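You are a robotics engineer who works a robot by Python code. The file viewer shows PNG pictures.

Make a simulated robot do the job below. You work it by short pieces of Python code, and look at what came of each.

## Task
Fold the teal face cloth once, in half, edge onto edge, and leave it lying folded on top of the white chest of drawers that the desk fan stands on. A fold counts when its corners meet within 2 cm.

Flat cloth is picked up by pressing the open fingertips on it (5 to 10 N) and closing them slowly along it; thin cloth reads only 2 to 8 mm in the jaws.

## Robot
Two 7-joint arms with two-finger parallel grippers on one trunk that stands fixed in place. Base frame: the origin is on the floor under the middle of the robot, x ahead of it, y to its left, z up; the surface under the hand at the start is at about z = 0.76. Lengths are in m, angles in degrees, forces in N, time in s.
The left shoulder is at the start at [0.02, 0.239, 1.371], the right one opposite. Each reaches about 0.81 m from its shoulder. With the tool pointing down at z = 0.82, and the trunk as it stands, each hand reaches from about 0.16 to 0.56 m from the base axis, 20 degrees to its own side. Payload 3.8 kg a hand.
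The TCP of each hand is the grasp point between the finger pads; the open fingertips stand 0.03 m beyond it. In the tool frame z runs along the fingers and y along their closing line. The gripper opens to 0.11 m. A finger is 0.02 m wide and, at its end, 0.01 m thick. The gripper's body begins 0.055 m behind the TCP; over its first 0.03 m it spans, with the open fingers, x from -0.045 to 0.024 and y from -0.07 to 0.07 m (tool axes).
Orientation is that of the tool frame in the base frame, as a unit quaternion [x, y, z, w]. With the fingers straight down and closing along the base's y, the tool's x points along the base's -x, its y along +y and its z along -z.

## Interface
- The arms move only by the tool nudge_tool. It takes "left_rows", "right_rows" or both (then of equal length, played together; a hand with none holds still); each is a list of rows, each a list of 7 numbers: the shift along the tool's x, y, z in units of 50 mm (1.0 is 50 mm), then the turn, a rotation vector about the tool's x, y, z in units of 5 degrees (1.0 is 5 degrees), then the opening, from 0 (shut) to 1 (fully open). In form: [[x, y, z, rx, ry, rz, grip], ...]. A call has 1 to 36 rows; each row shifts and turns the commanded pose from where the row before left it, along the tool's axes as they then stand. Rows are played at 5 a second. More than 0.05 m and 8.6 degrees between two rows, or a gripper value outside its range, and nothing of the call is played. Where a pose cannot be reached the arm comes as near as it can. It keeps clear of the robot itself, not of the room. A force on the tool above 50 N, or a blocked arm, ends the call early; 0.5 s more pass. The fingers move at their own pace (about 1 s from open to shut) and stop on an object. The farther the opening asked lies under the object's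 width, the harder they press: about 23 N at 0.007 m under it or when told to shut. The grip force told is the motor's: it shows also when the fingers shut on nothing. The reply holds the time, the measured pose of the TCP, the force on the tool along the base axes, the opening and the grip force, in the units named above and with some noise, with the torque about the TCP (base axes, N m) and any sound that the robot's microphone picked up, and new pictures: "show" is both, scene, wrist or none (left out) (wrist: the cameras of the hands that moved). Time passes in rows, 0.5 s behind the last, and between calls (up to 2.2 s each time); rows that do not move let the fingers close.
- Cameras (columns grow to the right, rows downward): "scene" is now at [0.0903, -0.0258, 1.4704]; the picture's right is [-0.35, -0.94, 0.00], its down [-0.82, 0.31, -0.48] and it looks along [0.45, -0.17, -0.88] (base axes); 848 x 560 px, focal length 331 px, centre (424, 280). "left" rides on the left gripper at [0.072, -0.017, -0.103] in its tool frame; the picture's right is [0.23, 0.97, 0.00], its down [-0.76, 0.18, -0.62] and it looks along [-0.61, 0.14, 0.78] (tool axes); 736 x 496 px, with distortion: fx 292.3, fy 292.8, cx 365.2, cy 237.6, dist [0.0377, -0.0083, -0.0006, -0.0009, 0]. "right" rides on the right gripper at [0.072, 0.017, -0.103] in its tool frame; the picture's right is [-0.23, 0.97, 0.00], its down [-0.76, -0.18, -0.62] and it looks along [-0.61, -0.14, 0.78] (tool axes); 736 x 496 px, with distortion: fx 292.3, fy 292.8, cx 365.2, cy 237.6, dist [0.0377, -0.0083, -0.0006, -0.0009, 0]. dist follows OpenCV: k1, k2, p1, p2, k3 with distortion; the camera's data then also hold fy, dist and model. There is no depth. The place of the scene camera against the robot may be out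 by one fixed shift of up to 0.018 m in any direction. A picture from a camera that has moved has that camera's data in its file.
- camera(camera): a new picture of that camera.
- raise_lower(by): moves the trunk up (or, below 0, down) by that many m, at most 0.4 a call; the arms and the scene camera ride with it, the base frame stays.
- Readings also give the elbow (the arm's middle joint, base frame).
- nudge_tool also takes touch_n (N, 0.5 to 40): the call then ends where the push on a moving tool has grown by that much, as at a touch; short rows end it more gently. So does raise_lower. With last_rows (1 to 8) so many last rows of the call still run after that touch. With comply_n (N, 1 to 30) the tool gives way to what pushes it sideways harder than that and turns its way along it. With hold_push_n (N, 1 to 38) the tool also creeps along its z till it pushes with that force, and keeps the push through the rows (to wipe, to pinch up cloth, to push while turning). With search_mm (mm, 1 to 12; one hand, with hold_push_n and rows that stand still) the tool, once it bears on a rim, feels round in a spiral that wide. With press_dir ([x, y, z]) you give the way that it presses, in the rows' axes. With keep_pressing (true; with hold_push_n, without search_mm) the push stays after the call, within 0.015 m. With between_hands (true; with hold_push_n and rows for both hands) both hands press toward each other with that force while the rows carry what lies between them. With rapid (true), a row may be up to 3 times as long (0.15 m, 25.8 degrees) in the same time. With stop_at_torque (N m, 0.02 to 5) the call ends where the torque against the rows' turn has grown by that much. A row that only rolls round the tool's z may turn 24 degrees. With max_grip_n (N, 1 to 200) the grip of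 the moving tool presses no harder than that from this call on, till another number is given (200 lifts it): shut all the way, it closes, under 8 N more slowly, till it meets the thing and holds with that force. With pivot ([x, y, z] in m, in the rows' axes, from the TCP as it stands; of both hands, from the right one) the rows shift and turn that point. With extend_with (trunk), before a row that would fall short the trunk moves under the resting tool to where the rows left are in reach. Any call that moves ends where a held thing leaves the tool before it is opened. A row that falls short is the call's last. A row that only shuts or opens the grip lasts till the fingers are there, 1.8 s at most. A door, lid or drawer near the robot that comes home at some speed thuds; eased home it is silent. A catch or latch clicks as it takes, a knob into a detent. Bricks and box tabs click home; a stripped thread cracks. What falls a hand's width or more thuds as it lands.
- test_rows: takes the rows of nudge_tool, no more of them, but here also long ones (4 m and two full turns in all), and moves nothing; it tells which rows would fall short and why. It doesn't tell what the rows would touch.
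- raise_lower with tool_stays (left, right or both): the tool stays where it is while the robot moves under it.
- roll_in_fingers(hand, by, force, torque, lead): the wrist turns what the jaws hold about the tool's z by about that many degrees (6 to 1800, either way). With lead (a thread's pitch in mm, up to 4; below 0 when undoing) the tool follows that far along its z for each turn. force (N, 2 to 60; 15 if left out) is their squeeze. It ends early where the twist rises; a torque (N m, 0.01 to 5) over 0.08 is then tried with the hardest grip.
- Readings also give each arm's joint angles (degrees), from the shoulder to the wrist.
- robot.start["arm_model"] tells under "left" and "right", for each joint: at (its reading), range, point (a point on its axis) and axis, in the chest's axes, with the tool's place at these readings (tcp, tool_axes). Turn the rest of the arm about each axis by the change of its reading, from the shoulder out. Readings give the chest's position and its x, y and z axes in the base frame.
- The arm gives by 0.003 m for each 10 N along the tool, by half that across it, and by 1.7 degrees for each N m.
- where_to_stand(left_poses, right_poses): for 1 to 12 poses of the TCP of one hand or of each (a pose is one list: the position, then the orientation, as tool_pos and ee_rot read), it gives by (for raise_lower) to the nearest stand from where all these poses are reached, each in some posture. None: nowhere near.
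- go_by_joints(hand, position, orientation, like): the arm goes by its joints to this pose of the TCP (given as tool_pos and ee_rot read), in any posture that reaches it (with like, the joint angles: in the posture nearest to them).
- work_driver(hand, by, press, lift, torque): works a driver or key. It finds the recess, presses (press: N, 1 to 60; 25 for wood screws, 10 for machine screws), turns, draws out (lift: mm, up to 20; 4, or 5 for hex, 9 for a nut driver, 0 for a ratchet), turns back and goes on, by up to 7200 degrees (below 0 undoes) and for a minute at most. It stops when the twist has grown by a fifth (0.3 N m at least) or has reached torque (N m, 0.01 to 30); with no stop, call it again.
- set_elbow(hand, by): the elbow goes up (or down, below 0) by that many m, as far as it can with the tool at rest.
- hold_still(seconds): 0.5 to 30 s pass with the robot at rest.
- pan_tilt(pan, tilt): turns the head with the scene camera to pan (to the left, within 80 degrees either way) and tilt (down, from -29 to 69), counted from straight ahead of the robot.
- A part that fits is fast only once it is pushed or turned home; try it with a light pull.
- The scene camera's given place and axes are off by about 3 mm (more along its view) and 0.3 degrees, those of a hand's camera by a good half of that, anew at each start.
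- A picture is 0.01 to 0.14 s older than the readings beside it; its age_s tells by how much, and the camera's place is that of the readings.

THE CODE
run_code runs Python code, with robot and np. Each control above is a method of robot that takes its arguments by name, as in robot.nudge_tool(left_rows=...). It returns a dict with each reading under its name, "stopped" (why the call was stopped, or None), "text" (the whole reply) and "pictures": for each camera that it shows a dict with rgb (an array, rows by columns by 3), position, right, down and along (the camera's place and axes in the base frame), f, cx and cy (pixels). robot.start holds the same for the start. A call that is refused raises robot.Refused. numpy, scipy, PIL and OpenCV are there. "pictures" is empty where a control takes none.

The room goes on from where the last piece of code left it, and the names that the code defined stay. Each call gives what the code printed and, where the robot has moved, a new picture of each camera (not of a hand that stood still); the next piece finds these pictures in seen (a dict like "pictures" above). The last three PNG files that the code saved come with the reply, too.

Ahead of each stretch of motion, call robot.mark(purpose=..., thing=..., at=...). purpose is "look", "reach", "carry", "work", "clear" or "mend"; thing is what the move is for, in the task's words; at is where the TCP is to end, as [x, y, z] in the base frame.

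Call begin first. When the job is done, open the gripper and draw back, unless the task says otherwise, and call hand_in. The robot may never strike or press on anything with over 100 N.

Request:
begin()

```text
The code runs in /workdir/runs/start0.
clock: 0.0
left_tool_pos: [0.3501, 0.0661, 0.9634]
left_ee_rot: [0.001, 1.0, -0.001, 0.0]
left_force: [-0.2, 0.2, 0.0]
left_torque: [0.05, 0.03, 0.01]
left_finger_gap: 0.1099
left_gripper_force: 0.1
left_joint angles: [10.2, -3.5, -28.4, 103.3, 1.9, -113.9, 29.3]
left_elbow: [0.1036, 0.2052, 1.0602]
right_tool_pos: [0.4568, -0.2604, 1.0307]
right_ee_rot: [0.0, 1.0, 0.0, -0.001]
right_force: [0.6, -0.1, 0.0]
right_torque: [0.0, -0.02, 0.0]
right_finger_gap: 0.1102
right_gripper_force: 0.1
right_joint angles: [33.4, 30.8, -30.9, 95.0, 43.2, -108.3, 30.6]
right_elbow: [0.1956, -0.3911, 1.1448]
trunk travel left (down, up): [-0.468, 0.102]
chest position: [-0.0005, -0.0003, 1.3717]
chest axes: [[1.0, -0.0002, 0.0], [0.0002, 1.0, 0.0], [0.0, 0.0, 1.0]]
head pan, tilt: [-20.4, 61.2]
at 0 s; pictures: scene, right, left
```

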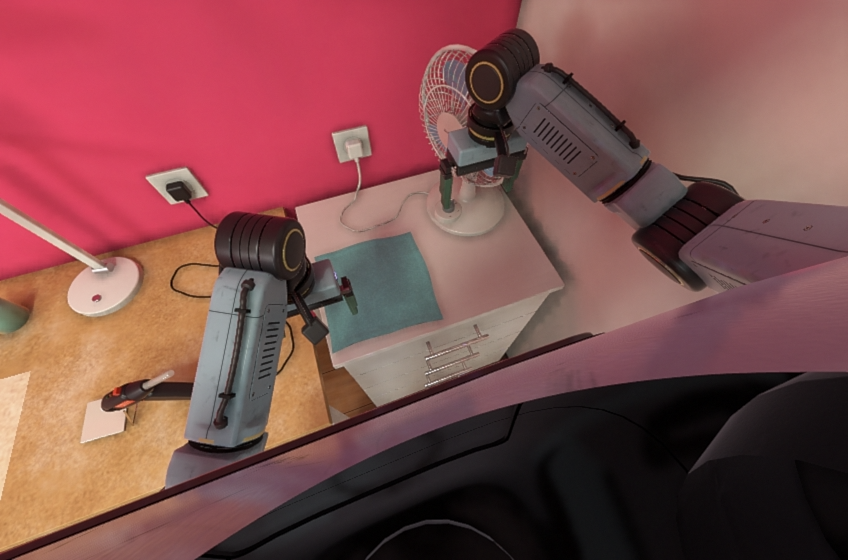

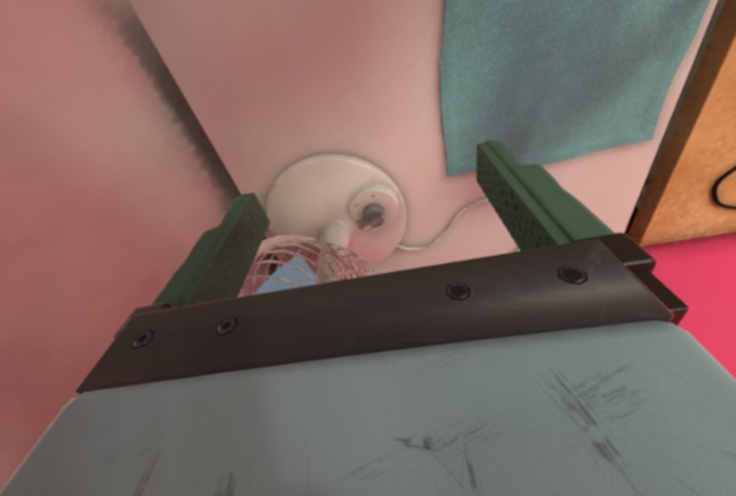

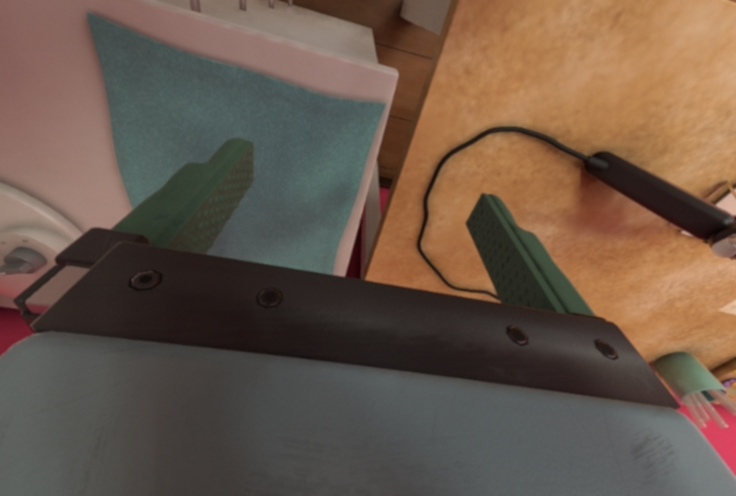

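```python
import numpy as np, cv2
from PIL import Image
S=robot.start
print(S.keys())
for k,p in S['pictures'].items():
    print(k,{a:(b if a!='rgb' else b.shape) for a,b in p.items()})
    Image.fromarray(p['rgb']).save(f'start_{k}.png')
print(S['arm_model'])
im=Image.fromarray(S['pictures']['scene']['rgb']).crop((270,130,590,400)).resize((1280,1080),Image.LANCZOS); im.save('crop.png')
```

```text
dict_keys(['stopped', 'text', 'clock', 'left_tool_pos', 'left_ee_rot', 'left_force', 'left_torque', 'left_finger_gap', 'left_gripper_force', 'left_joint angles', 'left_elbow', 'right_tool_pos', 'right_ee_rot', 'right_force', 'right_torque', 'right_finger_gap', 'right_gripper_force', 'right_joint angles', 'right_elbow', 'trunk travel left (down, up)', 'chest position', 'chest axes', 'head pan, tilt', 'pictures', 'arm_model'])
scene {'position': array([ 0.0903, -0.0258,  1.4704]), 'right': array([-0.349 , -0.9371,  0.    ]), 'down': array([-0.8211,  0.3058, -0.482 ]), 'along': array([ 0.4517, -0.1682, -0.8762]), 'f': 331.4, 'cx': 424.0, 'cy': 280.0, 'age_s': 0.033, 'rgb': (560, 848, 3)}
right {'position': array([ 0.3842, -0.2422,  1.1331]), 'right': array([0.2281, 0.9736, 0.0016]), 'down': array([ 0.7606, -0.1792,  0.624 ]), 'along': array([ 0.6078, -0.1411, -0.7815]), 'f': 292.3, 'cx': 365.2, 'cy': 237.6, 'fy': 292.8, 'dist': array([ 0.0377, -0.0083, -0.0006, -0.0009,  0.    ]), 'model': 'radial', 'age_s': 0.049, 'rgb': (496, 736, 3)}
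left {'position': array([0.2779, 0.0493, 1.0672]), 'right': array([-0.2267,  0.974 , -0.0019]), 'down': array([0.7612, 0.1784, 0.6235]), 'along': array([ 0.6076,  0.1399, -0.7818]), 'f': 292.3, 'cx': 365.2, 'cy': 237.6, 'fy': 292.8, 'dist': array([ 0.0377, -0.0083, -0.0006, -0.0009,  0.    ]), 'model': 'radial', 'age_s': 0.024, 'rgb': (496, 736, 3)}
{'left': {'at': [10.18, -3.51, -28.4, 103.25, 1.94, -113.87, 29.33], 'range': [[-66.0, 170.0], [-23.0, 147.0], [-147.0, 147.0], [2.0, 144.0], [-164.0, 164.0], [-115.0, 115.0], [-172.0, 172.0]], 'point': [[0.02, 0.1698, 0.0], [0.02, 0.2388, 0.0], [0.0371, 0.2329, -0.095], [0.1023, 0.205, -0.3113], [0.1892, 0.1574, -0.2998], [0.3505, 0.0667, -0.218], [0.3505, 0.0667, -0.273]], 'axis': [[0.0, -1.0, 0.0], [0.9843, 0.0, 0.1767], [-0.1764, 0.0612, 0.9824], [-0.4776, -0.878, -0.0311], [-0.7973, 0.448, -0.4044], [-0.4899, -0.8718, 0.0], [0.0003, -0.0002, 1.0]], 'slides': [False, False, False, False, False, False, False], 'tcp': [0.3505, 0.0668, -0.408], 'tool_axes': [[-1.0, 0.0001, 0.0003], [0.0001, 1.0, 0.0002], [-0.0003, 0.0002, -1.0]]}, 'right': {'at': [33.43, 30.8, -30.88, 94.96, 43.17, -108.34, 30.64], 'range': [[-66.0, 170.0], [-23.0, 147.0], [-147.0, 147.0], [2.0, 144.0], [-164.0, 164.0], [-115.0, 115.0], [-172.0, 172.0]], 'point': [[0.02, -0.1698, 0.0], [0.02, -0.2388, 0.0], [0.0658, -0.2883, -0.0693], [0.198, -0.3908, -0.2236], [0.292, -0.3588, -0.2141], [0.4573, -0.2609, -0.1505], [0.4573, -0.2609, -0.2055]], 'axis': [[0.0, -1.0, 0.0], [-0.8346, 0.0, -0.5509], [0.4732, -0.512, -0.7169], [0.1862, -0.7372, 0.6495], [0.8169, 0.4835, 0.3145], [0.5093, -0.8606, 0.0], [0.0, -0.0001, -1.0]], 'slides': [False, False, False, False, False, False, False], 'tcp': [0.4573, -0.2609, -0.3405], 'tool_axes': [[-1.0, 0.0004, 0.0], [0.0004, 1.0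, -0.0001], [0.0, -0.0001, -1.0]]}}
at 0 s; pictures: start_right.png, start_left.png, crop.png
```

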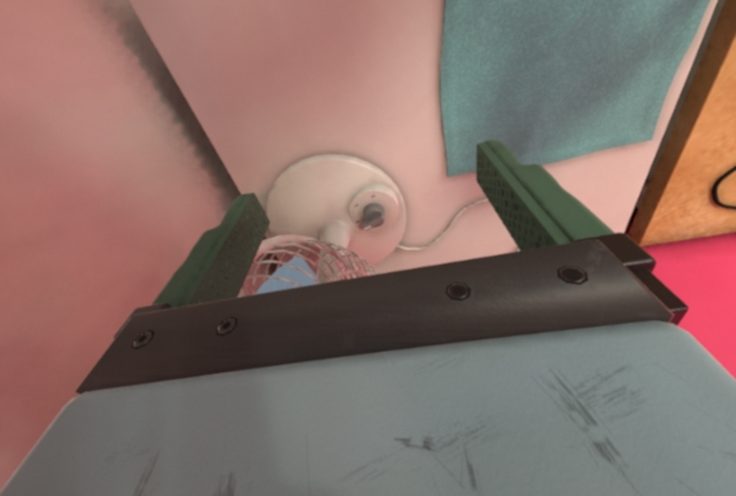

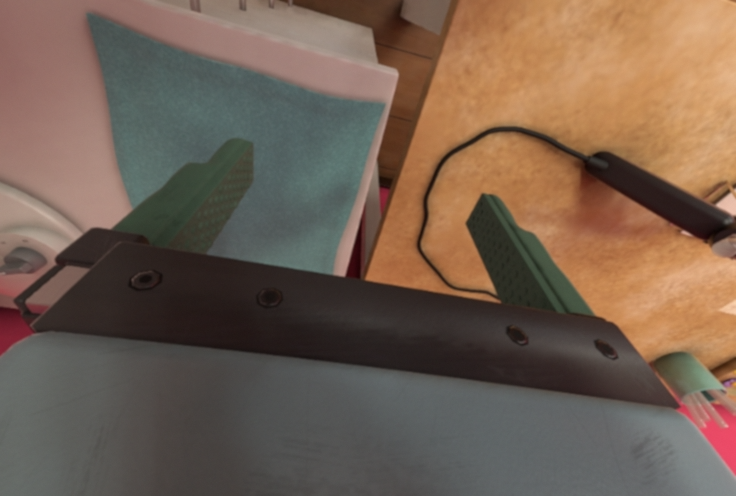

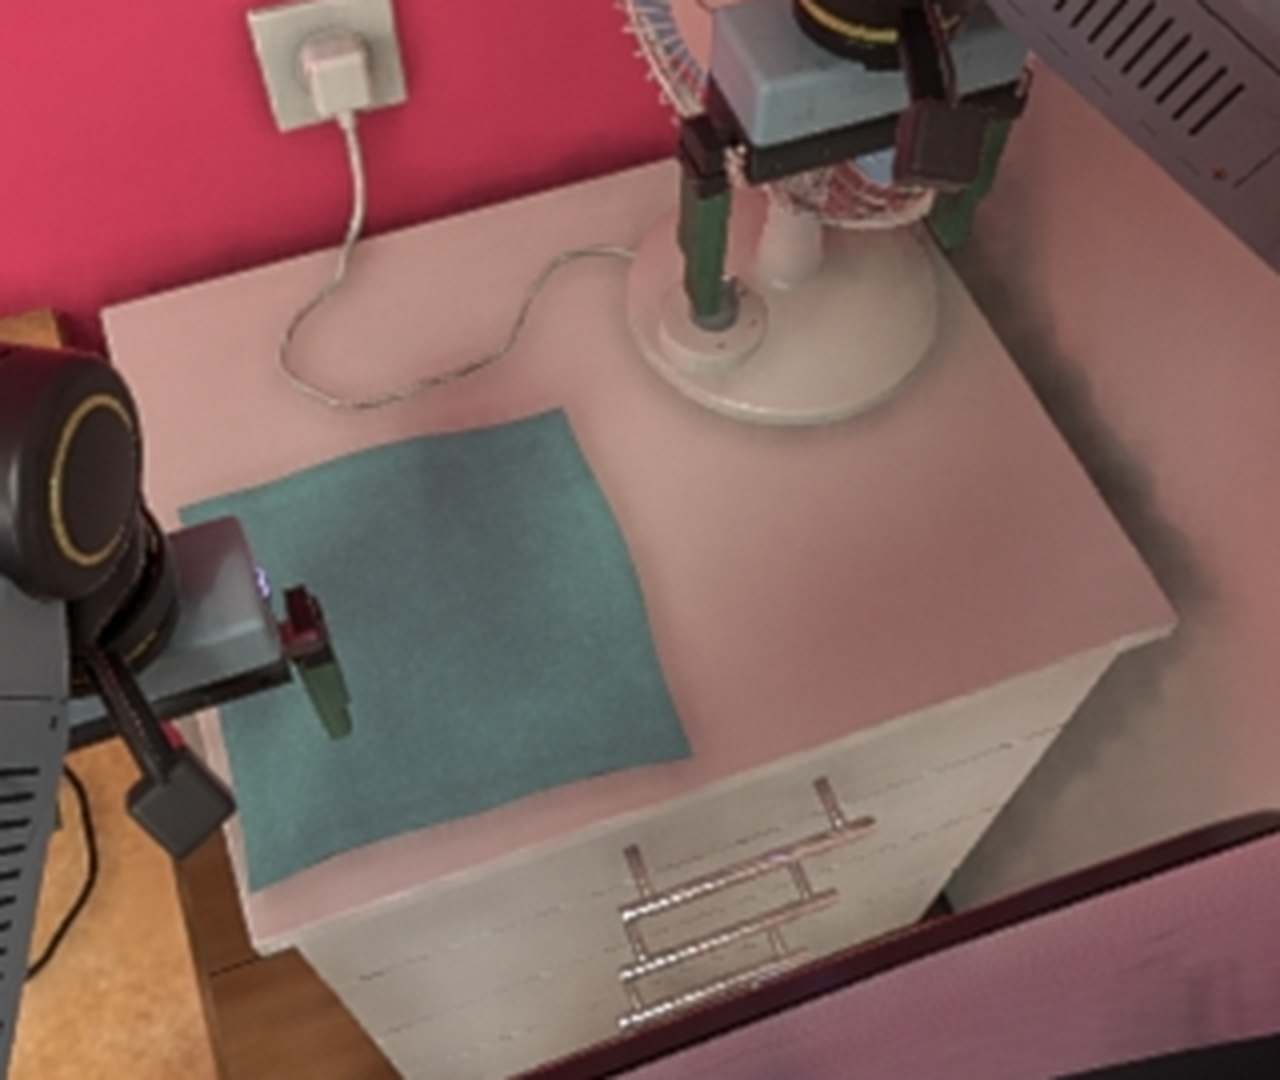

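```python
from scipy.spatial.transform import Rotation as R
def ray(p,u,v):
    if 'dist' in p:
        K=np.array([[p['f'],0,p['cx']],[0,p['fy'],p['cy']],[0,0,1]])
        x,y=cv2.undistortPoints(np.array([[[u,v]]],float),K,np.array(p['dist'],float))[0,0]
    else:
        x=(u-p['cx'])/p['f']; y=(v-p['cy'])/p['f']
    d=np.array(p['along'])+x*np.array(p['right'])+y*np.array(p['down'])
    return np.array(p['position']),d/np.linalg.norm(d)
def onz(p,u,v,z):
    o,d=ray(p,u,v); return o+d*(z-o[2])/d[2]
def tri(*rs):
    A=np.zeros((3,3));b=np.zeros(3)
    for o,d in rs:
        M=np.eye(3)-np.outer(d,d);A+=M;b+=M@o
    X=np.linalg.solve(A,b)
    return X,[np.linalg.norm(np.cross(X-o,d)) for o,d in rs]
def proj(p,X):
    v=np.array(X)-p['position']; c=np.array([v@p['right'],v@p['down'],v@p['along']])
    if 'dist' in p:
        K=np.array([[p['f'],0,p['cx']],[0,p['fy'],p['cy']],[0,0,1]])
        return cv2.projectPoints(c[None],np.zeros(3),np.zeros(3),K,np.array(p['dist'],float))[0][0,0]
    return np.array([p['cx']+p['f']*c[0]/c[2],p['cy']+p['f']*c[1]/c[2]])
np.set_printoptions(precision=4,suppress=True)
P=S['pictures']
def zoom(p,u,v,r=20,s=10):
    im=Image.fromarray(p['rgb']).crop((int(u)-r,int(v)-r,int(u)+r,int(v)+r)).resize((2*r*s,2*r*s),Image.BICUBIC)
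    a=np.array(im); c=(int((u-int(u)+r+.5)*s),int((v-int(v)+r+.5)*s)); cv2.drawMarker(a,c,(255,255,0),cv2.MARKER_CROSS,14,1); return a
pts={'FL':[('scene',314.5,257),('right',654,139)],'FR':[('scene',410.5,231.5),('right',447,176.5)],'NR':[('scene',442.8,318.7),('left',86.5,12.5)],'NL':[('scene',332.6,353),('left',385,102.5)],
 'chestNL':[('scene',333.5,366.5),('left',397,71)]}
for k,l in pts.items():
    print(k,tri(*[ray(P[c],u,v) for c,u,v in l]),[onz(P[c],u,v,0.76) for c,u,v in l])
Image.fromarray(np.vstack([np.hstack([zoom(P[l[i][0]],*l[i][1:],r=16,s=10) for l in pts.values()]) for i in (0,1)])).save('z.png')
```

```text
FL (array([0.6005, 0.0724, 0.7739]), [np.float64(0.004477913867950947), np.float64(0.004477913867950994)]) [array([0.6163, 0.0755, 0.76  ]), array([0.6036, 0.0814, 0.76  ])]
FR (array([ 0.5864, -0.176 ,  0.7821]), [np.float64(0.003966629557520628), np.float64(0.003966629557520762)]) [array([ 0.6071, -0.1799,  0.76  ]), array([ 0.5945, -0.1736,  0.76  ])]
NR (array([ 0.3409, -0.1647,  0.7687]), [np.float64(0.0022518927229425332), np.float64(0.0022518927229424903)]) [array([ 0.3463, -0.1672,  0.76  ]), array([ 0.3405, -0.1697,  0.76  ])]
NL (array([0.3356, 0.0791, 0.8141]), [np.float64(0.00042215990117569437), np.float64(0.00042215990117573063)]) [array([0.3558, 0.0882, 0.76  ]), array([0.3481, 0.085 , 0.76  ])]
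chestNL (array([0.315 , 0.0857, 0.7943]), [np.float64(0.0015588727749048297), np.float64(0.0015588727749048677)]) [array([0.3262, 0.093 , 0.76  ]), array([0.32  , 0.0885, 0.76  ])]
at 0 s; pictures: z.png
```

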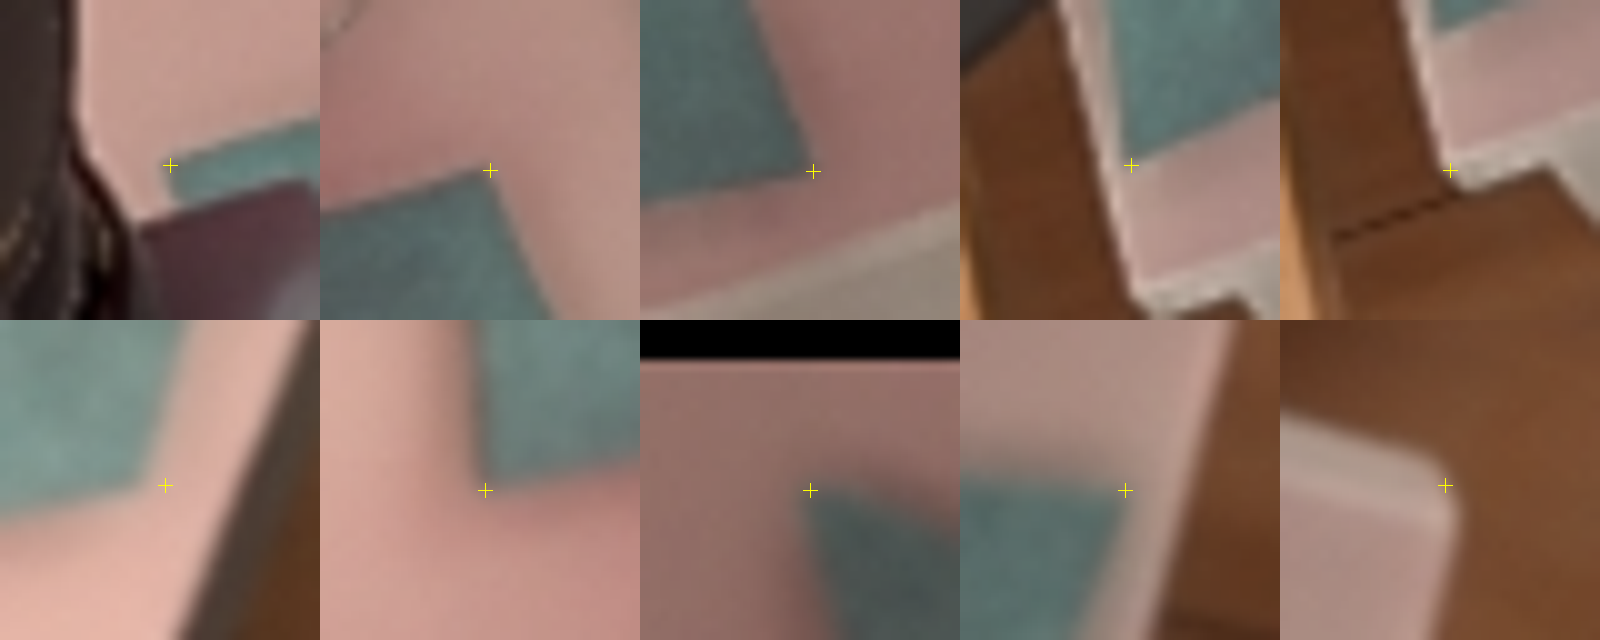

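```python
def projN(p,X):
    v=X-np.array(p['position']); c=np.stack([v@p['right'],v@p['down'],v@p['along']],-1)
    x=c[...,0]/c[...,2]; y=c[...,1]/c[...,2]
    if 'dist' in p:
        k1,k2,p1,p2,k3=p['dist']; r2=x*x+y*y; f=1+k1*r2+k2*r2*r2
        xd=x*f+2*p1*x*y+p2*(r2+2*x*x); yd=y*f+p1*(r2+2*y*y)+2*p2*x*y
        u=p['cx']+p['f']*xd; w=p['cy']+p['fy']*yd; bad=(c[...,2]<=0)|(r2>4)
    else:
        u=p['cx']+p['f']*x; w=p['cy']+p['f']*y; bad=c[...,2]<=0
    u=np.where(bad,-10,u); w=np.where(bad,-10,w)
    return u,w
def ortho(p,z,x0=0.28,x1=0.72,y0=-0.28,y1=0.16,s=0.001,grid=True):
    xs=np.arange(x1,x0,-s); ys=np.arange(y1,y0,-s)
    X,Y=np.meshgrid(xs,ys,indexing='ij')
    u,w=projN(p,np.stack([X,Y,np.full_like(X,z)],-1))
    a=cv2.remap(p['rgb'],u.astype(np.float32),w.astype(np.float32),cv2.INTER_CUBIC)
    if grid:
        for x in np.arange(np.ceil(x0/0.05)*0.05,x1,0.05):
            r=int(round((x1-x)/s)); 
            if r<a.shape[0]: a[r,::3]=(255,255,0); cv2.putText(a,f'{x:.2f}',(0,r-2),0,0.35,(255,255,255))
        for y in np.arange(np.ceil(y0/0.05)*0.05,y1,0.05):
            c=int(round((y1-y)/s)); 
            if c<a.shape[1]: a[::3,c]=(255,255,0); cv2.putText(a,f'{y:.2f}',(c+1,10),0,0.35,(255,255,255))
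    return a
Image.fromarray(np.vstack([np.hstack([ortho(P[c],z) for c in('scene','left','right')]) for z in(0.76,0.775)])).save('o.png')
print(tri(ray(P['left'],22,260),ray(P['right'],372,213)))
```

```text
(array([ 0.5976, -0.2817,  0.8113]), [np.float64(0.0012842014284761766), np.float64(0.0012842014284760047)])
at 0 s; pictures: o.png
```

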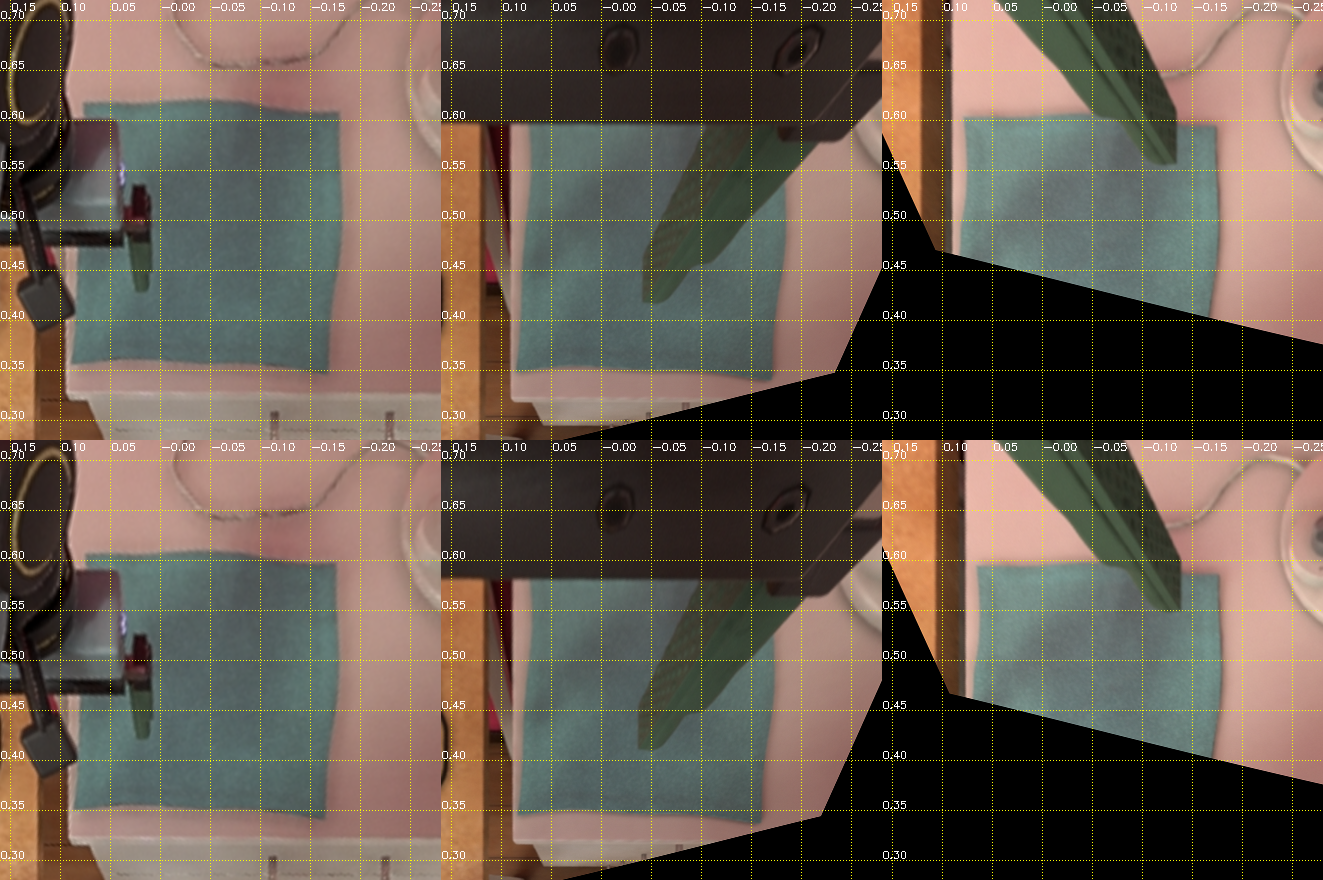

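```python
def crop(p,box,s,name=None):
    a=np.array(Image.fromarray(p['rgb']).crop(box).resize(((box[2]-box[0])*s,(box[3]-box[1])*s),Image.LANCZOS))
    if name: Image.fromarray(a).save(name)
    return a
crop(P['scene'],(400,20,560,250),5,'a.png')
crop(P['right'],(220,140,440,310),5,'b.png')
for uv in [(427,203),(466,236),(504,205),(440,228),(495,225)]: print('s',onz(P['scene'],*uv,0.77))
for uv in [(330,153),(406,205),(267,205),(285,168),(385,170)]: print('r',onz(P['right'],*uv,0.77))
for uv in [(296,208),(563,286),(439,170)]: print('chest',onz(P['scene'],*uv,0.76))
```

```text
s [ 0.6762 -0.2529  0.77  ]
s [ 0.5357 -0.3083  0.77  ]
s [ 0.5955 -0.4491  0.77  ]
s [ 0.5835 -0.2545  0.77  ]
s [ 0.5417 -0.395   0.77  ]
r [ 0.5208 -0.3201  0.77  ]
r [ 0.6211 -0.236   0.77  ]
r [ 0.5751 -0.4327  0.77  ]
r [ 0.5271 -0.3845  0.77  ]
r [ 0.5601 -0.2555  0.77  ]
chest [0.7946 0.0914 0.76  ]
chest [ 0.3235 -0.4719  0.76  ]
chest [ 0.793  -0.3354  0.76  ]
at 0 s; pictures: a.png, b.png
```

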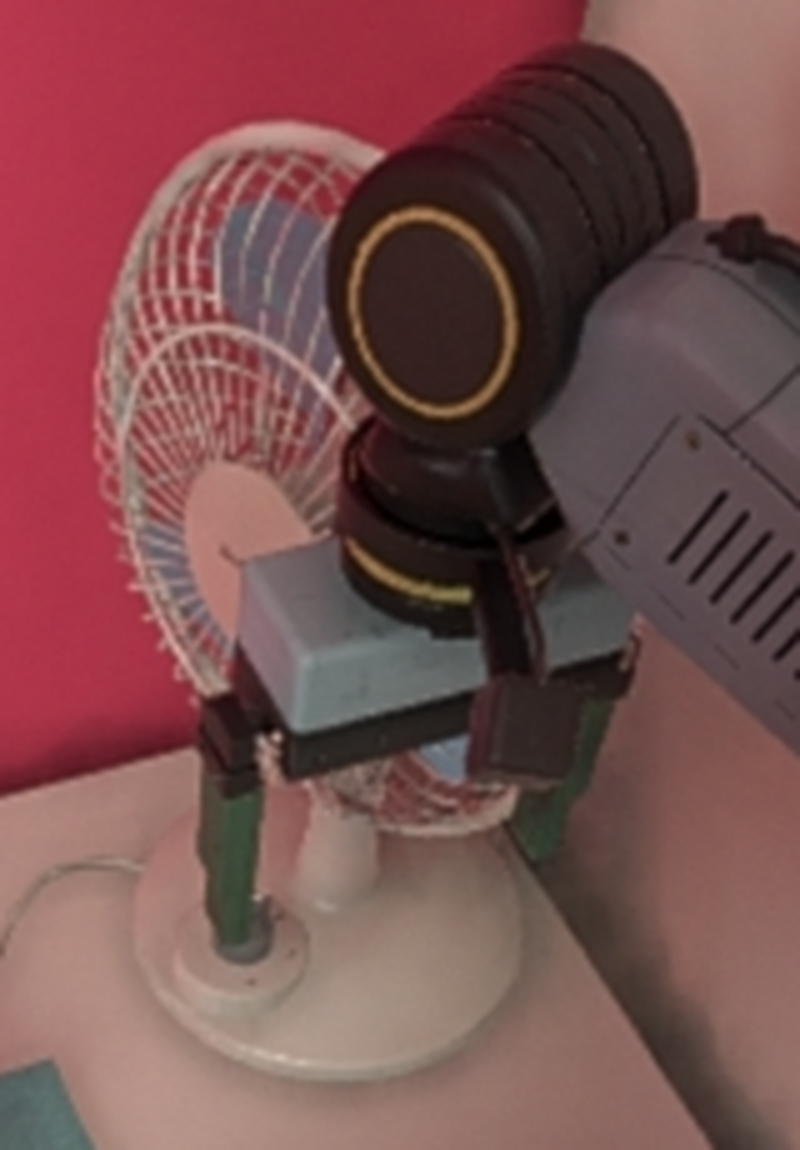

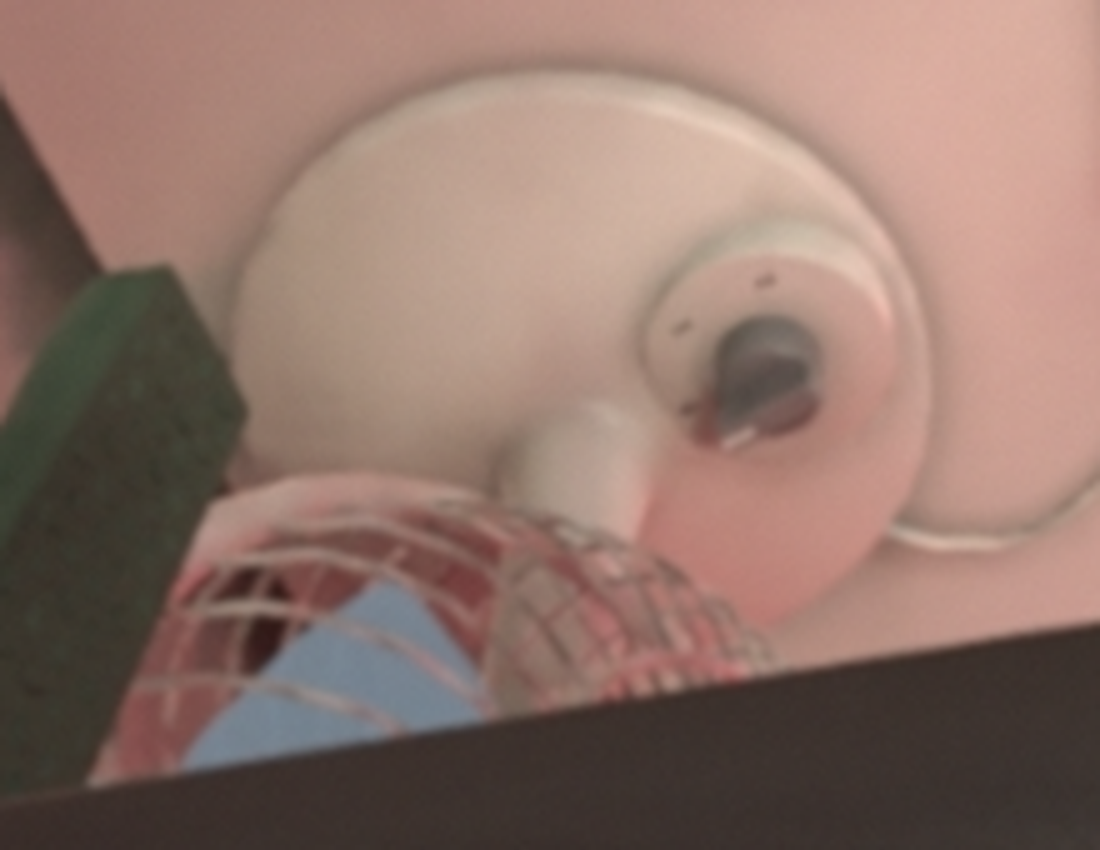

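```python
R0=R.from_quat([0,1,0,0])
def ori(yaw,tilt=0,roll=0):
    # yaw about base z, tilt: fingers lean to +x ; roll: about base x
    return R.from_euler('y',-tilt,degrees=True)*R.from_euler('x',roll,degrees=True)*R.from_euler('z',yaw,degrees=True)*R0
print(ori(-90).as_matrix(),ori(90,30).as_matrix())
def pose(p,r): return [float(v) for v in list(p)+list(r.as_quat())]
for xl in (0.575,0.585,0.595):
    r=robot.where_to_stand(left_poses=[pose((xl,0.056,0.788),ori(-90))],right_poses=[pose((xl-0.008,-0.15,0.788),ori(90))]); print(xl,r['text'])
r=robot.where_to_stand(left_poses=[pose((0.58,0.056,0.788),ori(-90)),pose((0.46,0.06,0.90),ori(-90,20)),pose((0.35,0.063,0.795),ori(-90,35))],
  right_poses=[pose((0.572,-0.15,0.788),ori(90)),pose((0.46,-0.148,0.90),ori(90,20)),pose((0.345,-0.145,0.795),ori(90,35))]); print(r['text'])
for uv in [(333,425),(286,210),(315,345),(105,405),(195,390),(104,286)]: print('desk',uv,onz(P['scene'],*uv,0.74))
print(tri(ray(P['left'],738,235),ray(P['scene'],135,393)))
for z in (0.70,0.74,0.78): print(z,onz(P['left'],366,277,z),onz(P['left'],455,5,z),onz(P['right'],640,245,z),onz(P['right'],735,45,z))
```

```text
[[-0.  1.  0.]
 [ 1.  0.  0.]
 [ 0.  0. -1.]] [[-0.    -0.866  0.5  ]
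 [-1.     0.     0.   ]
 [-0.    -0.5   -0.866]]
0.575 by: -0.4
0.585 by: None
0.595 by: None
by: None
desk (333, 425) [0.2168 0.124  0.74  ]
desk (286, 210) [0.817  0.1227 0.74  ]
desk (315, 345) [0.3954 0.1247 0.74  ]
desk (105, 405) [0.4202 0.5604 0.74  ]
desk (195, 390) [0.3866 0.3836 0.74  ]
desk (104, 286) [0.729  0.5868 0.74  ]
(array([0.371 , 0.423 , 0.8486]), [np.float64(0.003481765950644296), np.float64(0.0034817659506441636)])
0.7 [0.6511 0.1369 0.7   ] [0.2629 0.1347 0.7   ] [0.8582 0.1821 0.7   ] [0.5338 0.1851 0.7   ]
0.74 [0.6105 0.1274 0.74  ] [0.2645 0.1254 0.74  ] [0.8144 0.1429 0.74  ] [0.52   0.1457 0.74  ]
0.78 [0.5698 0.1178 0.78  ] [0.2662 0.1161 0.78  ] [0.7706 0.1037 0.78  ] [0.5062 0.1062 0.78  ]
at 0 s; pictures: scene
```

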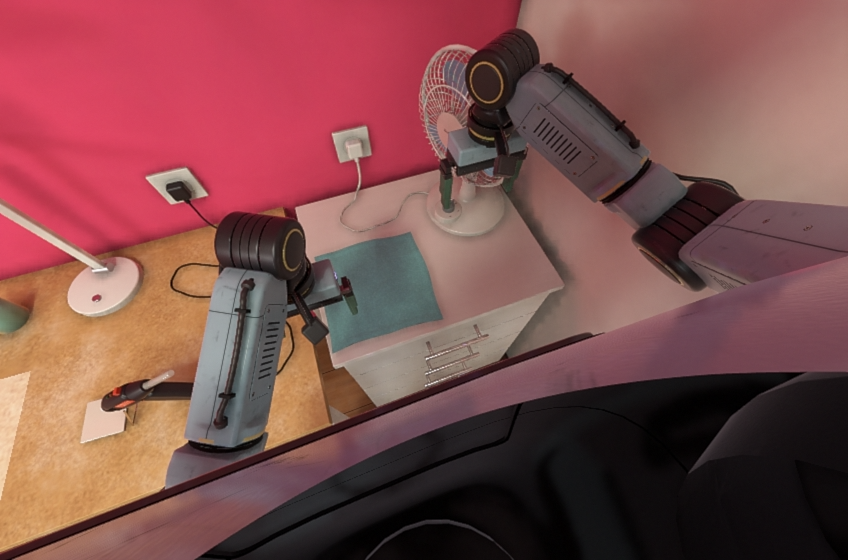

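```python
AM=S['arm_model']
def fk(h,q,chest):
    m=AM[h]; Rm=np.eye(3); t=np.zeros(3); pts=[]
    for i in range(7):
        p=np.array(m['point'][i]); a=np.array(m['axis'][i]); a=a/np.linalg.norm(a)
        pts.append(Rm@p+t+chest)
        Ri=R.from_rotvec(a*np.radians(q[i]-m['at'][i])).as_matrix()
        t=Rm@(p-Ri@p)+t; Rm=Rm@Ri
    return Rm@np.array(m['tcp'])+t+chest, Rm@np.array(m['tool_axes']).T, np.array(pts)
for j4 in (2,10,15,20,25,30,40,50):
    q=list(AM['left']['at']); q[3]=j4
    p,_,pts=fk('left',q,np.zeros(3)); print(j4,np.linalg.norm(pts[5]-pts[1]))
def tippose(tip,r): return pose(np.array(tip)-r.apply([0,0,0.03]),r)
for rl in (0,-10,-20,-30,-40):
    print('L',rl,ori(-90,0,rl).apply([0,0,1]),[robot.where_to_stand(left_poses=[tippose((x,0.056,0.76),ori(-90,0,rl))])['text'] for x in (0.57,0.58,0.59)])
for rl in (0,10,20):
    print('R',rl,[robot.where_to_stand(right_poses=[tippose((x,-0.15,0.76),ori(90,0,rl))])['text'] for x in (0.562,0.572,0.582)])
```

```text
2 0.6209399456403254
10 0.6228014590944475
15 0.6224264758627633
20 0.6208685386963231
25 0.6181306273493506
30 0.6142179787747861
40 0.6029006431567255
50 0.5870031132577564
L 0 [ 0.  0. -1.] ['by: -0.4', 'by: -0.4', 'by: None']
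L -10 [ 0.     -0.1736 -0.9848] ['by: -0.4', 'by: -0.4', 'by: -0.4']
L -20 [ 0.     -0.342  -0.9397] ['by: -0.4', 'by: -0.4', 'by: -0.4']
L -30 [ 0.    -0.5   -0.866] ['by: -0.4', 'by: -0.4', 'by: -0.4']
L -40 [-0.     -0.6428 -0.766 ] ['by: -0.4', 'by: -0.4', 'by: -0.4']
R 0 ['by: -0.4', 'by: -0.4', 'by: -0.4']
R 10 ['by: -0.4', 'by: -0.4', 'by: -0.4']
R 20 ['by: -0.4', 'by: -0.4', 'by: -0.4']
at 0 s; pictures: scene
```

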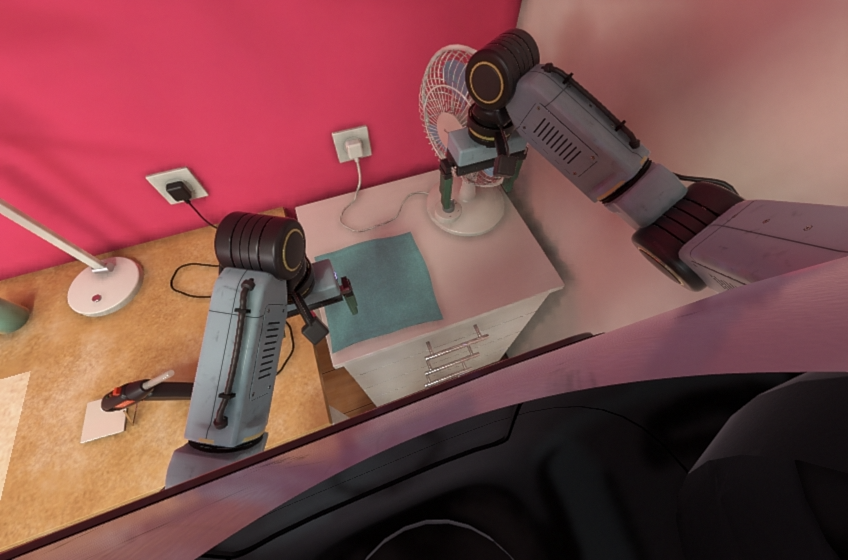

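```python
from scipy.optimize import least_squares
sc=dict(P['scene']); sc['position']=sc['position']+np.array([-0.008,0,0])
rim=[(sc,u) for u in [(456,46),(474,51.6),(440,52),(428,68),(422,88),(490,186),(502,181.6),(476,184),(466,179)]]+[(P['right'],u) for u in [(290,237),(266,244),(310,239.4)]]
ring=[(sc,u) for u in [(445,85.4),(430,93),(424.4,108),(427,130),(438,154),(460,91.6),(471,103)]]+[(P['right'],u) for u in [(318,264),(322,251),(318,280)]]
def nv(a,e): return np.array([np.cos(a)*np.cos(e),np.sin(a)*np.cos(e),np.sin(e)])
def circ(c,n,r,N=720):
    a=np.cross(n,[0,0,1]);a/=np.linalg.norm(a);b=np.cross(n,a);t=np.linspace(0,2*np.pi,N)[:,None]
    return c+r*(np.cos(t)*a+np.sin(t)*b)
def res(x):
    c=x[:3];n=nv(x[3],x[4]);out=[]
    for L,C in((rim,circ(c,n,x[5],4000)),(ring,circ(c+x[7]*n,n,x[6],4000))):
        for p,uv in L:
            u,w=projN(p,C); out.append(np.min(np.hypot(u-uv[0],w-uv[1])))
    return out
f=least_squares(res,[0.607,-0.31,1.03,np.radians(112),0,0.13,0.09,0.04],diff_step=1e-3); print(f.x,np.degrees(f.x[3:5]),np.round(f.fun,1))
fc=f.x[:3];fn=nv(*f.x[3:5])
FAN=np.vstack([circ(fc,fn,f.x[5],60),circ(fc+f.x[7]*fn,fn,f.x[6],60),circ(fc+0.6*f.x[7]*fn,fn,f.x[5]*0.94,60),circ(fc+(f.x[7]+0.012)*fn,fn,0.045,30)])
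print(FAN.min(0),FAN.max(0))
a=P['scene']['rgb'].copy(); u,w=projN(sc,FAN)
for i in range(len(u)): cv2.circle(a,(int(round(u[i])),int(round(w[i]))),0,(0,255,0),-1)
Image.fromarray(a).crop((400,20,560,250)).resize((640,920)).save('a.png')
```

```text
[ 0.6356 -0.3235  1.0129  1.7805 -0.0643  0.1429  0.1103  0.0366] [102.0153  -3.6865] [2.1 5.7 0.6 2.1 5.9 3.3 0.3 2.6 0.9 1.1 3.7 3.2 6.9 7.4 2.1 0.3 1.2 0.3
 2.9 1.4 7.3 5. ]
[ 0.4959 -0.3546  0.8703] [ 0.7754 -0.2638  1.1555]
at 0 s; pictures: a.png
```

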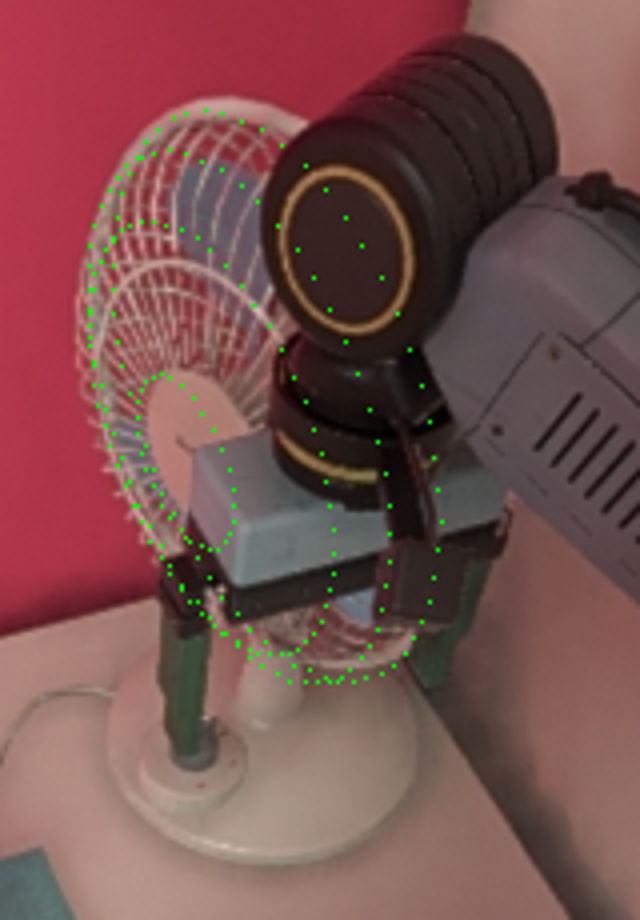

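```python
def sd(p,uv,C):
    u,w=projN(p,C); d=np.hypot(u-uv[0],w-uv[1]); i=min(np.argmin(d),len(d)-2)
    t=np.array([u[i+1]-u[i],w[i+1]-w[i]]); t/=np.linalg.norm(t)+1e-12
    return t[0]*(uv[1]-w[i])-t[1]*(uv[0]-u[i])
def res(x):
    c=x[:3];n=nv(x[3],x[4]);out=[]
    for L,C in((rim,circ(c,n,x[5],1500)),(ring,circ(c+x[7]*n,n,x[6],1500))):
        out+=[sd(p,uv,C) for p,uv in L]
    out.append(300*np.cross(n,c-np.array([0.62,-0.338,c[2]]))[2])
    return out
best=None
for a0 in (105,115,125):
  for e0 in (0,0.15):
    f=least_squares(res,[0.607,-0.31,1.03,np.radians(a0),e0,0.13,0.09,0.05],x_scale=[.01,.01,.01,.1,.1,.01,.01,.01])
    if best is None or f.cost<best.cost: best=f
f=best; print(f.x,np.degrees(f.x[3:5]),np.round(f.fun,1))
fc=f.x[:3];fn=nv(*f.x[3:5])
FAN=np.vstack([circ(fc,fn,f.x[5]+0.004,60),circ(fc+f.x[7]*fn,fn,f.x[6],60),circ(fc+0.6*f.x[7]*fn,fn,f.x[5]*0.94,60),circ(fc+(f.x[7]+0.01)*fn,fn,0.04,30)])
print(FAN.min(0),FAN.max(0))
a=P['scene']['rgb'].copy(); u,w=projN(sc,FAN)
for i in range(len(u)): cv2.circle(a,(int(round(u[i])),int(round(w[i]))),0,(0,255,0),-1)
Image.fromarray(a).crop((400,20,560,250)).resize((640,920)).save('a.png')
BOX=[((-0.012,-0.068,-0.055),(0.012,0.068,0.03)),((-0.048,-0.08,-0.125),(0.028,0.08,-0.055)),((0,-0.045,-0.14),(0.10,0.045,-0.08)),((-0.07,-0.07,-0.235),(0.07,0.07,-0.145))]
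def clear(p,r,pts):
    q=r.inv().apply(pts-p)
    return min(np.linalg.norm(np.maximum(0,np.maximum(np.array(lo)-q,q-np.array(hi))),axis=1).min() for lo,hi in BOX)
def rows_from(p0,r0,path):
    rows=[];p=np.array(p0,float);r=r0
    for p1,r1,g in path:
        rows.append([float(v) for v in list(r.inv().apply(np.array(p1)-p)/0.05)+list(np.degrees((r.inv()*r1).as_rotvec())/5)+[g]]); p=np.array(p1,float);r=r1
    return rows
def cur(st,h): return np.array(st[h+'_tool_pos']),R.from_quat(st[h+'_ee_rot'])
def ease(t): t=np.clip(t,0,1); return t*t*(3-2*t)
def bez(a,b,c,s): return (1-s)**2*np.array(a)+2*s*(1-s)*np.array(b)+s*s*np.array(c)
G0=0.04/0.11
N=18; pl,rl=cur(S,'left'); pr,rr=cur(S,'right'); LP=[];RP=[]
for i in range(1,N+1):
    s=ease(i/N)
    LP.append((pl+(np.array([0.578,0.056,1.105])-pl)*s,ori(-90*s),1+(G0-1)*s))
    RP.append((bez(pr,(0.46,-0.155,1.065),(0.57,-0.15,1.105),s),ori(-90*s),1+(G0-1)*s))
print([round(clear(p,r,FAN),3) for p,r,g in [(pr,rr,1)]+RP])
print([round(clear(np.array([0.575,-0.15,z]),ori(-90),FAN),3) for z in (1.1,1.0,0.9,0.79)])
LR=rows_from(pl,rl,LP);RR=rows_from(pr,rr,RP)
print(robot.test_rows(left_rows=LR,right_rows=RR)['text'])
```

```text
[ 0.6183 -0.3148  1.0275  1.7955 -0.0663  0.1375  0.1066  0.0357] [102.8726  -3.7983] [ 2.6  5.9 -0.2  2.   5.6 -2.5  0.3 -1.7 -0.1 -0.9 -4.8  3.3 -6.9 -7.6
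 -2.3 -0.5 -1.2 -0.7  2.3  1.6  7.4 -4.9 -1. ]
[ 0.4804 -0.3476  0.8864] [ 0.7562 -0.2554  1.1687]
[np.float64(0.0), np.float64(0.0), np.float64(0.001), np.float64(0.006), np.float64(0.012), np.float64(0.021), np.float64(0.031), np.float64(0.042), np.float64(0.054), np.float64(0.065), np.float64(0.076), np.float64(0.082), np.float64(0.086), np.float64(0.087), np.float64(0.085), np.float64(0.081), np.float64(0.078), np.float64(0.077), np.float64(0.076)]
[np.float64(0.074), np.float64(0.05), np.float64(0.041), np.float64(0.042)]
every row is in reach
at 0 s; pictures: scene, a.png
```

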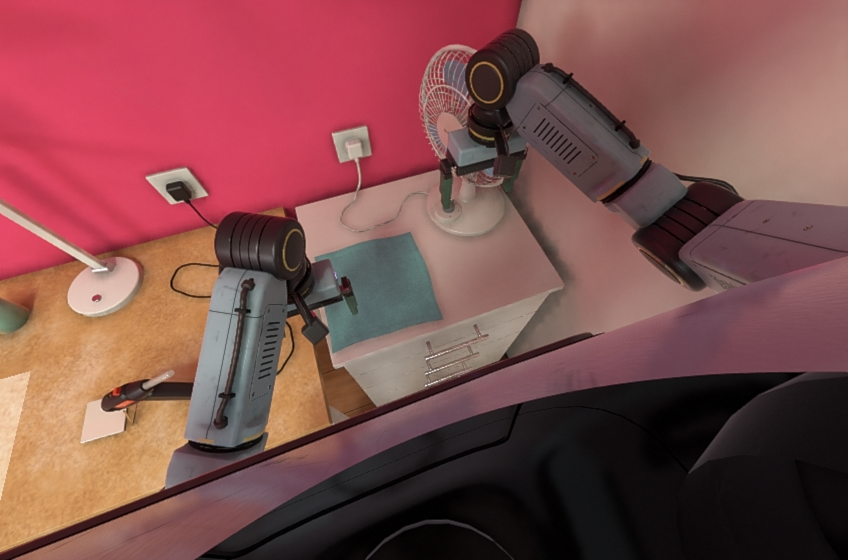

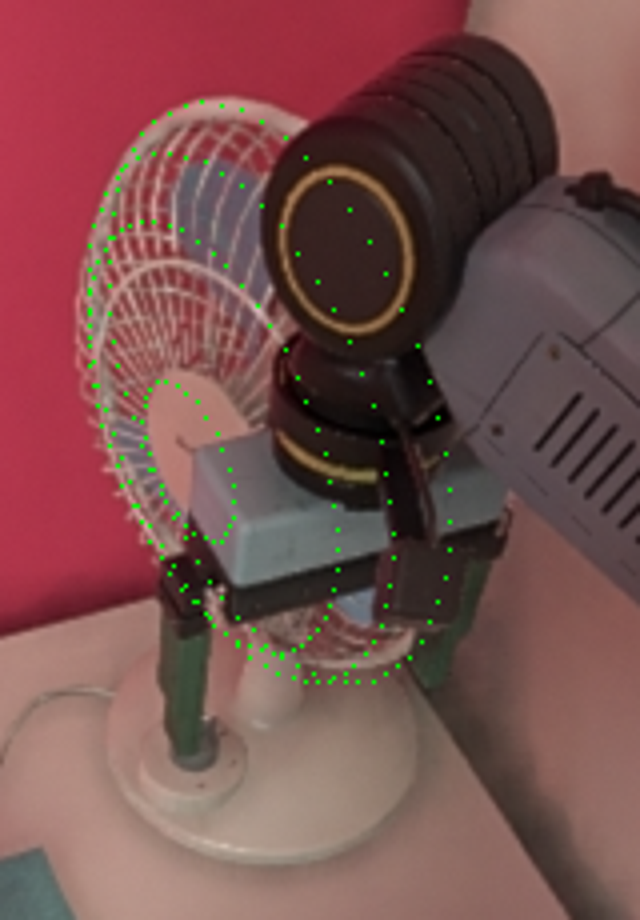

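```python
ring=ring[:7]
f=least_squares(res,[0.607,-0.31,1.03,np.radians(112),0,0.13,0.09,0.05],x_scale=[.01,.01,.01,.1,.1,.01,.01,.01])
print(f.x,np.degrees(f.x[3:5]),np.round(f.fun,1))
fc=f.x[:3];fn=nv(*f.x[3:5])
FAN=np.vstack([circ(fc,fn,f.x[5]+0.004,60),circ(fc+f.x[7]*fn,fn,f.x[6],60),circ(fc+0.6*f.x[7]*fn,fn,f.x[5]*0.94,60),circ(fc+(f.x[7]+0.01)*fn,fn,0.04,30)])
print(FAN.min(0),FAN.max(0))
print(np.array([clear(p,r,FAN) for p,r,g in [(pr,rr,1)]+RP]))
print(np.array([clear(np.array([0.575,-0.15,z]),ori(-90),FAN) for z in (1.1,1.0,0.9,0.79)]))
def ik(h,p,r,chest,q0,w=2e-5):
    lo,hi=np.array(AM[h]['range']).T
    def e(q):
        pp,Rm,_=fk(h,q,chest)
        return np.r_[pp-p,0.2*(R.from_matrix(Rm)*r.inv()).as_rotvec(),w*(q-q0)]
    s=least_squares(e,np.clip(q0,lo+1.01,hi-1.01),bounds=(lo+1,hi-1)); return s.x,np.linalg.norm(s.fun[:6])
for h,PP,y in(('left',LP,0.056),('right',RP,-0.15)):
    q=np.array(S[h+'_joint angles']); ch=np.array([0,0,1.3717])
    for p,r,g in PP: q,e=ik(h,p,r,ch,q)
    print(h,'pre',q.round(),e,fk(h,q,ch)[2][3]); qq=q
    for up in (0,0.2):
      q=qq
      for s in np.linspace(0,1,9):
        ch=np.array([0,0,1.3717-0.28+(up if s>0.5 else 0)])
        r=ori(-90,35*s); tip=np.array([0.465+0.115*np.cos(np.pi*s),y,0.76+0.1*np.sin(np.pi*s)+0.012*s])
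        q,e=ik(h,tip-r.apply([0,0,0.03]),r,ch,q); print('  ',up,s,q.round(),round(e,4),fk(h,q,ch)[2][3])
```

```text
[ 0.6048 -0.3067  1.0412  1.9081  0.0366  0.1321  0.083   0.0337] [109.328    2.0958] [ 0.5 -0.  -0.3 -0.5  0.7 -0.6  1.  -2.4 -3.1  1.6 -1.4  1.9 -0.7 -0.3
  0.7  0.1 -0.2 -0.   0.7  1.2]
[ 0.4765 -0.3519  0.9052] [ 0.7332 -0.2463  1.1772]
[0.     0.     0.     0.     0.0051 0.0154 0.0274 0.0405 0.0539 0.0662
 0.0782 0.087  0.0902 0.0891 0.0856 0.0829 0.0778 0.0745 0.0734]
[0.0714 0.0523 0.0324 0.0329]
left pre [  65.   -3.  -44.   47.   39. -102.  -57.] 5.851022799657345e-07 [0.3205 0.2033 1.2565]
   0 0.0 [ 64.  -4. -45.  42.  38. -97. -58.] 0.0 [0.3165 0.1971 0.9685]
   0 0.125 [  61.    1.  -44.   59.   37. -103.  -53.] 0.0 [0.3133 0.2212 0.9556]
   0 0.25 [  58.    4.  -44.   75.   36. -110.  -46.] 0.0 [0.3062 0.2417 0.9403]
   0 0.375 [  57.    9.  -47.   91.   39. -114.  -38.] 0.0 [0.2998 0.267  0.9312]
   0 0.5 [  58.   15.  -54.  106.   45. -114.  -25.] 0.0 [0.2976 0.3009 0.937 ]
   0 0.625 [  57.   19.  -61.  118.   44. -114.  -15.] 0.0 [0.291  0.3216 0.9351]
   0 0.75 [  55.   22.  -67.  128.   38. -114.   -8.] 0.0 [0.2797 0.3322 0.9224]
   0 0.875 [  51.   23.  -75.  132.   28. -113.   -4.] 0.0 [0.2636 0.3393 0.9036]
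   0 1.0 [  48.   25.  -83.  132.   16. -108.   -2.] 0.0 [0.2477 0.3473 0.8888]
   0.2 0.0 [ 64.  -4. -45.  42.  38. -97. -58.] 0.0 [0.3165 0.1971 0.9685]
   0.2 0.125 [  61.    1.  -44.   59.   37. -103.  -53.] 0.0 [0.3133 0.2212 0.9556]
   0.2 0.25 [  58.    4.  -44.   75.   36. -110.  -46.] 0.0 [0.3062 0.2417 0.9403]
   0.2 0.375 [  57.    9.  -47.   91.   39. -114.  -38.] 0.0 [0.2998 0.267  0.9312]
   0.2 0.5 [  58.   15.  -54.  106.   45. -114.  -25.] 0.0 [0.2976 0.3009 0.937 ]
   0.2 0.625 [ 38.  21. -70. 103.  22. -89. -21.] 0.0 [0.2195 0.33   1.0536]
   0.2 0.75 [ 33.  23. -75. 108.  12. -87. -15.] 0.0 [0.1935 0.3403 1.0379]
   0.2 0.875 [ 28.  24. -79. 108.   2. -84. -10.] 0.0 [0.1697 0.3438 1.0246]
   0.2 1.0 [ 25.  23. -83. 102.  -7. -78.  -5.] 0.0 [0.1527 0.3399 1.0142]
right pre [  56.    6.  -30.   62.   29. -111.  115.] 2.227319892262569e-07 [ 0.3023 -0.2561  1.2142]
   0 0.0 [  56.    5.  -31.   55.   28. -104.  112.] 0.0 [ 0.3019 -0.2494  0.9329]
   0 0.125 [  54.    7.  -30.   68.   28. -110.  116.] 0.0 [ 0.2951 -0.2638  0.923 ]
   0 0.25 [  52.   12.  -33.   83.   34. -114.  124.] 0.0 [ 0.2869 -0.2926  0.9167]
   0 0.375 [  53.   21.  -41.   99.   44. -114.  136.] 0.0 [ 0.2788 -0.3386  0.9249]
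   0 0.5 [  52.   28.  -45.  114.   47. -114.  146.] 0.0 [ 0.2644 -0.3711  0.9258]
   0 0.625 [  48.   32.  -48.  127.   45. -114.  154.] 0.0 [ 0.2446 -0.3923  0.9163]
   0 0.75 [  42.   35.  -51.  136.   38. -113.  158.] 0.0 [ 0.219  -0.407   0.8996]
   0 0.875 [  36.   39.  -57.  142.   26. -108.  161.] 0.0 [ 0.1899 -0.421   0.885 ]
   0 1.0 [  30.   41.  -64.  141.   13. -101.  163.] 0.0 [ 0.1624 -0.4323  0.8748]
   0.2 0.0 [  56.    5.  -31.   55.   28. -104.  112.] 0.0 [ 0.3019 -0.2494  0.9329]
   0.2 0.125 [  54.    7.  -30.   68.   28. -110.  116.] 0.0 [ 0.2951 -0.2638  0.923 ]
   0.2 0.25 [  52.   12.  -33.   83.   34. -114.  124.] 0.0 [ 0.2869 -0.2926  0.9167]
   0.2 0.375 [  53.   21.  -41.   99.   44. -114.  136.] 0.0 [ 0.2788 -0.3386  0.9249]
   0.2 0.5 [  52.   28.  -45.  114.   47. -114.  146.] 0.0 [ 0.2644 -0.3711  0.9258]
   0.2 0.625 [ 29.  34. -58. 111.  24. -85. 150.] 0.0 [ 0.1715 -0.3975  1.0537]
   0.2 0.75 [ 23.  37. -62. 116.  13. -82. 155.] 0.0 [ 0.1386 -0.4099  1.0439]
   0.2 0.875 [ 17.  37. -65. 116.   2. -76. 160.] 0.0 [ 0.1103 -0.4137  1.0347]
   0.2 1.0 [ 13.  36. -67. 110.  -8. -69. 165.] 0.0 [ 0.0915 -0.4081  1.0252]
at 0 s; pictures: none, as the robot has not moved
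```

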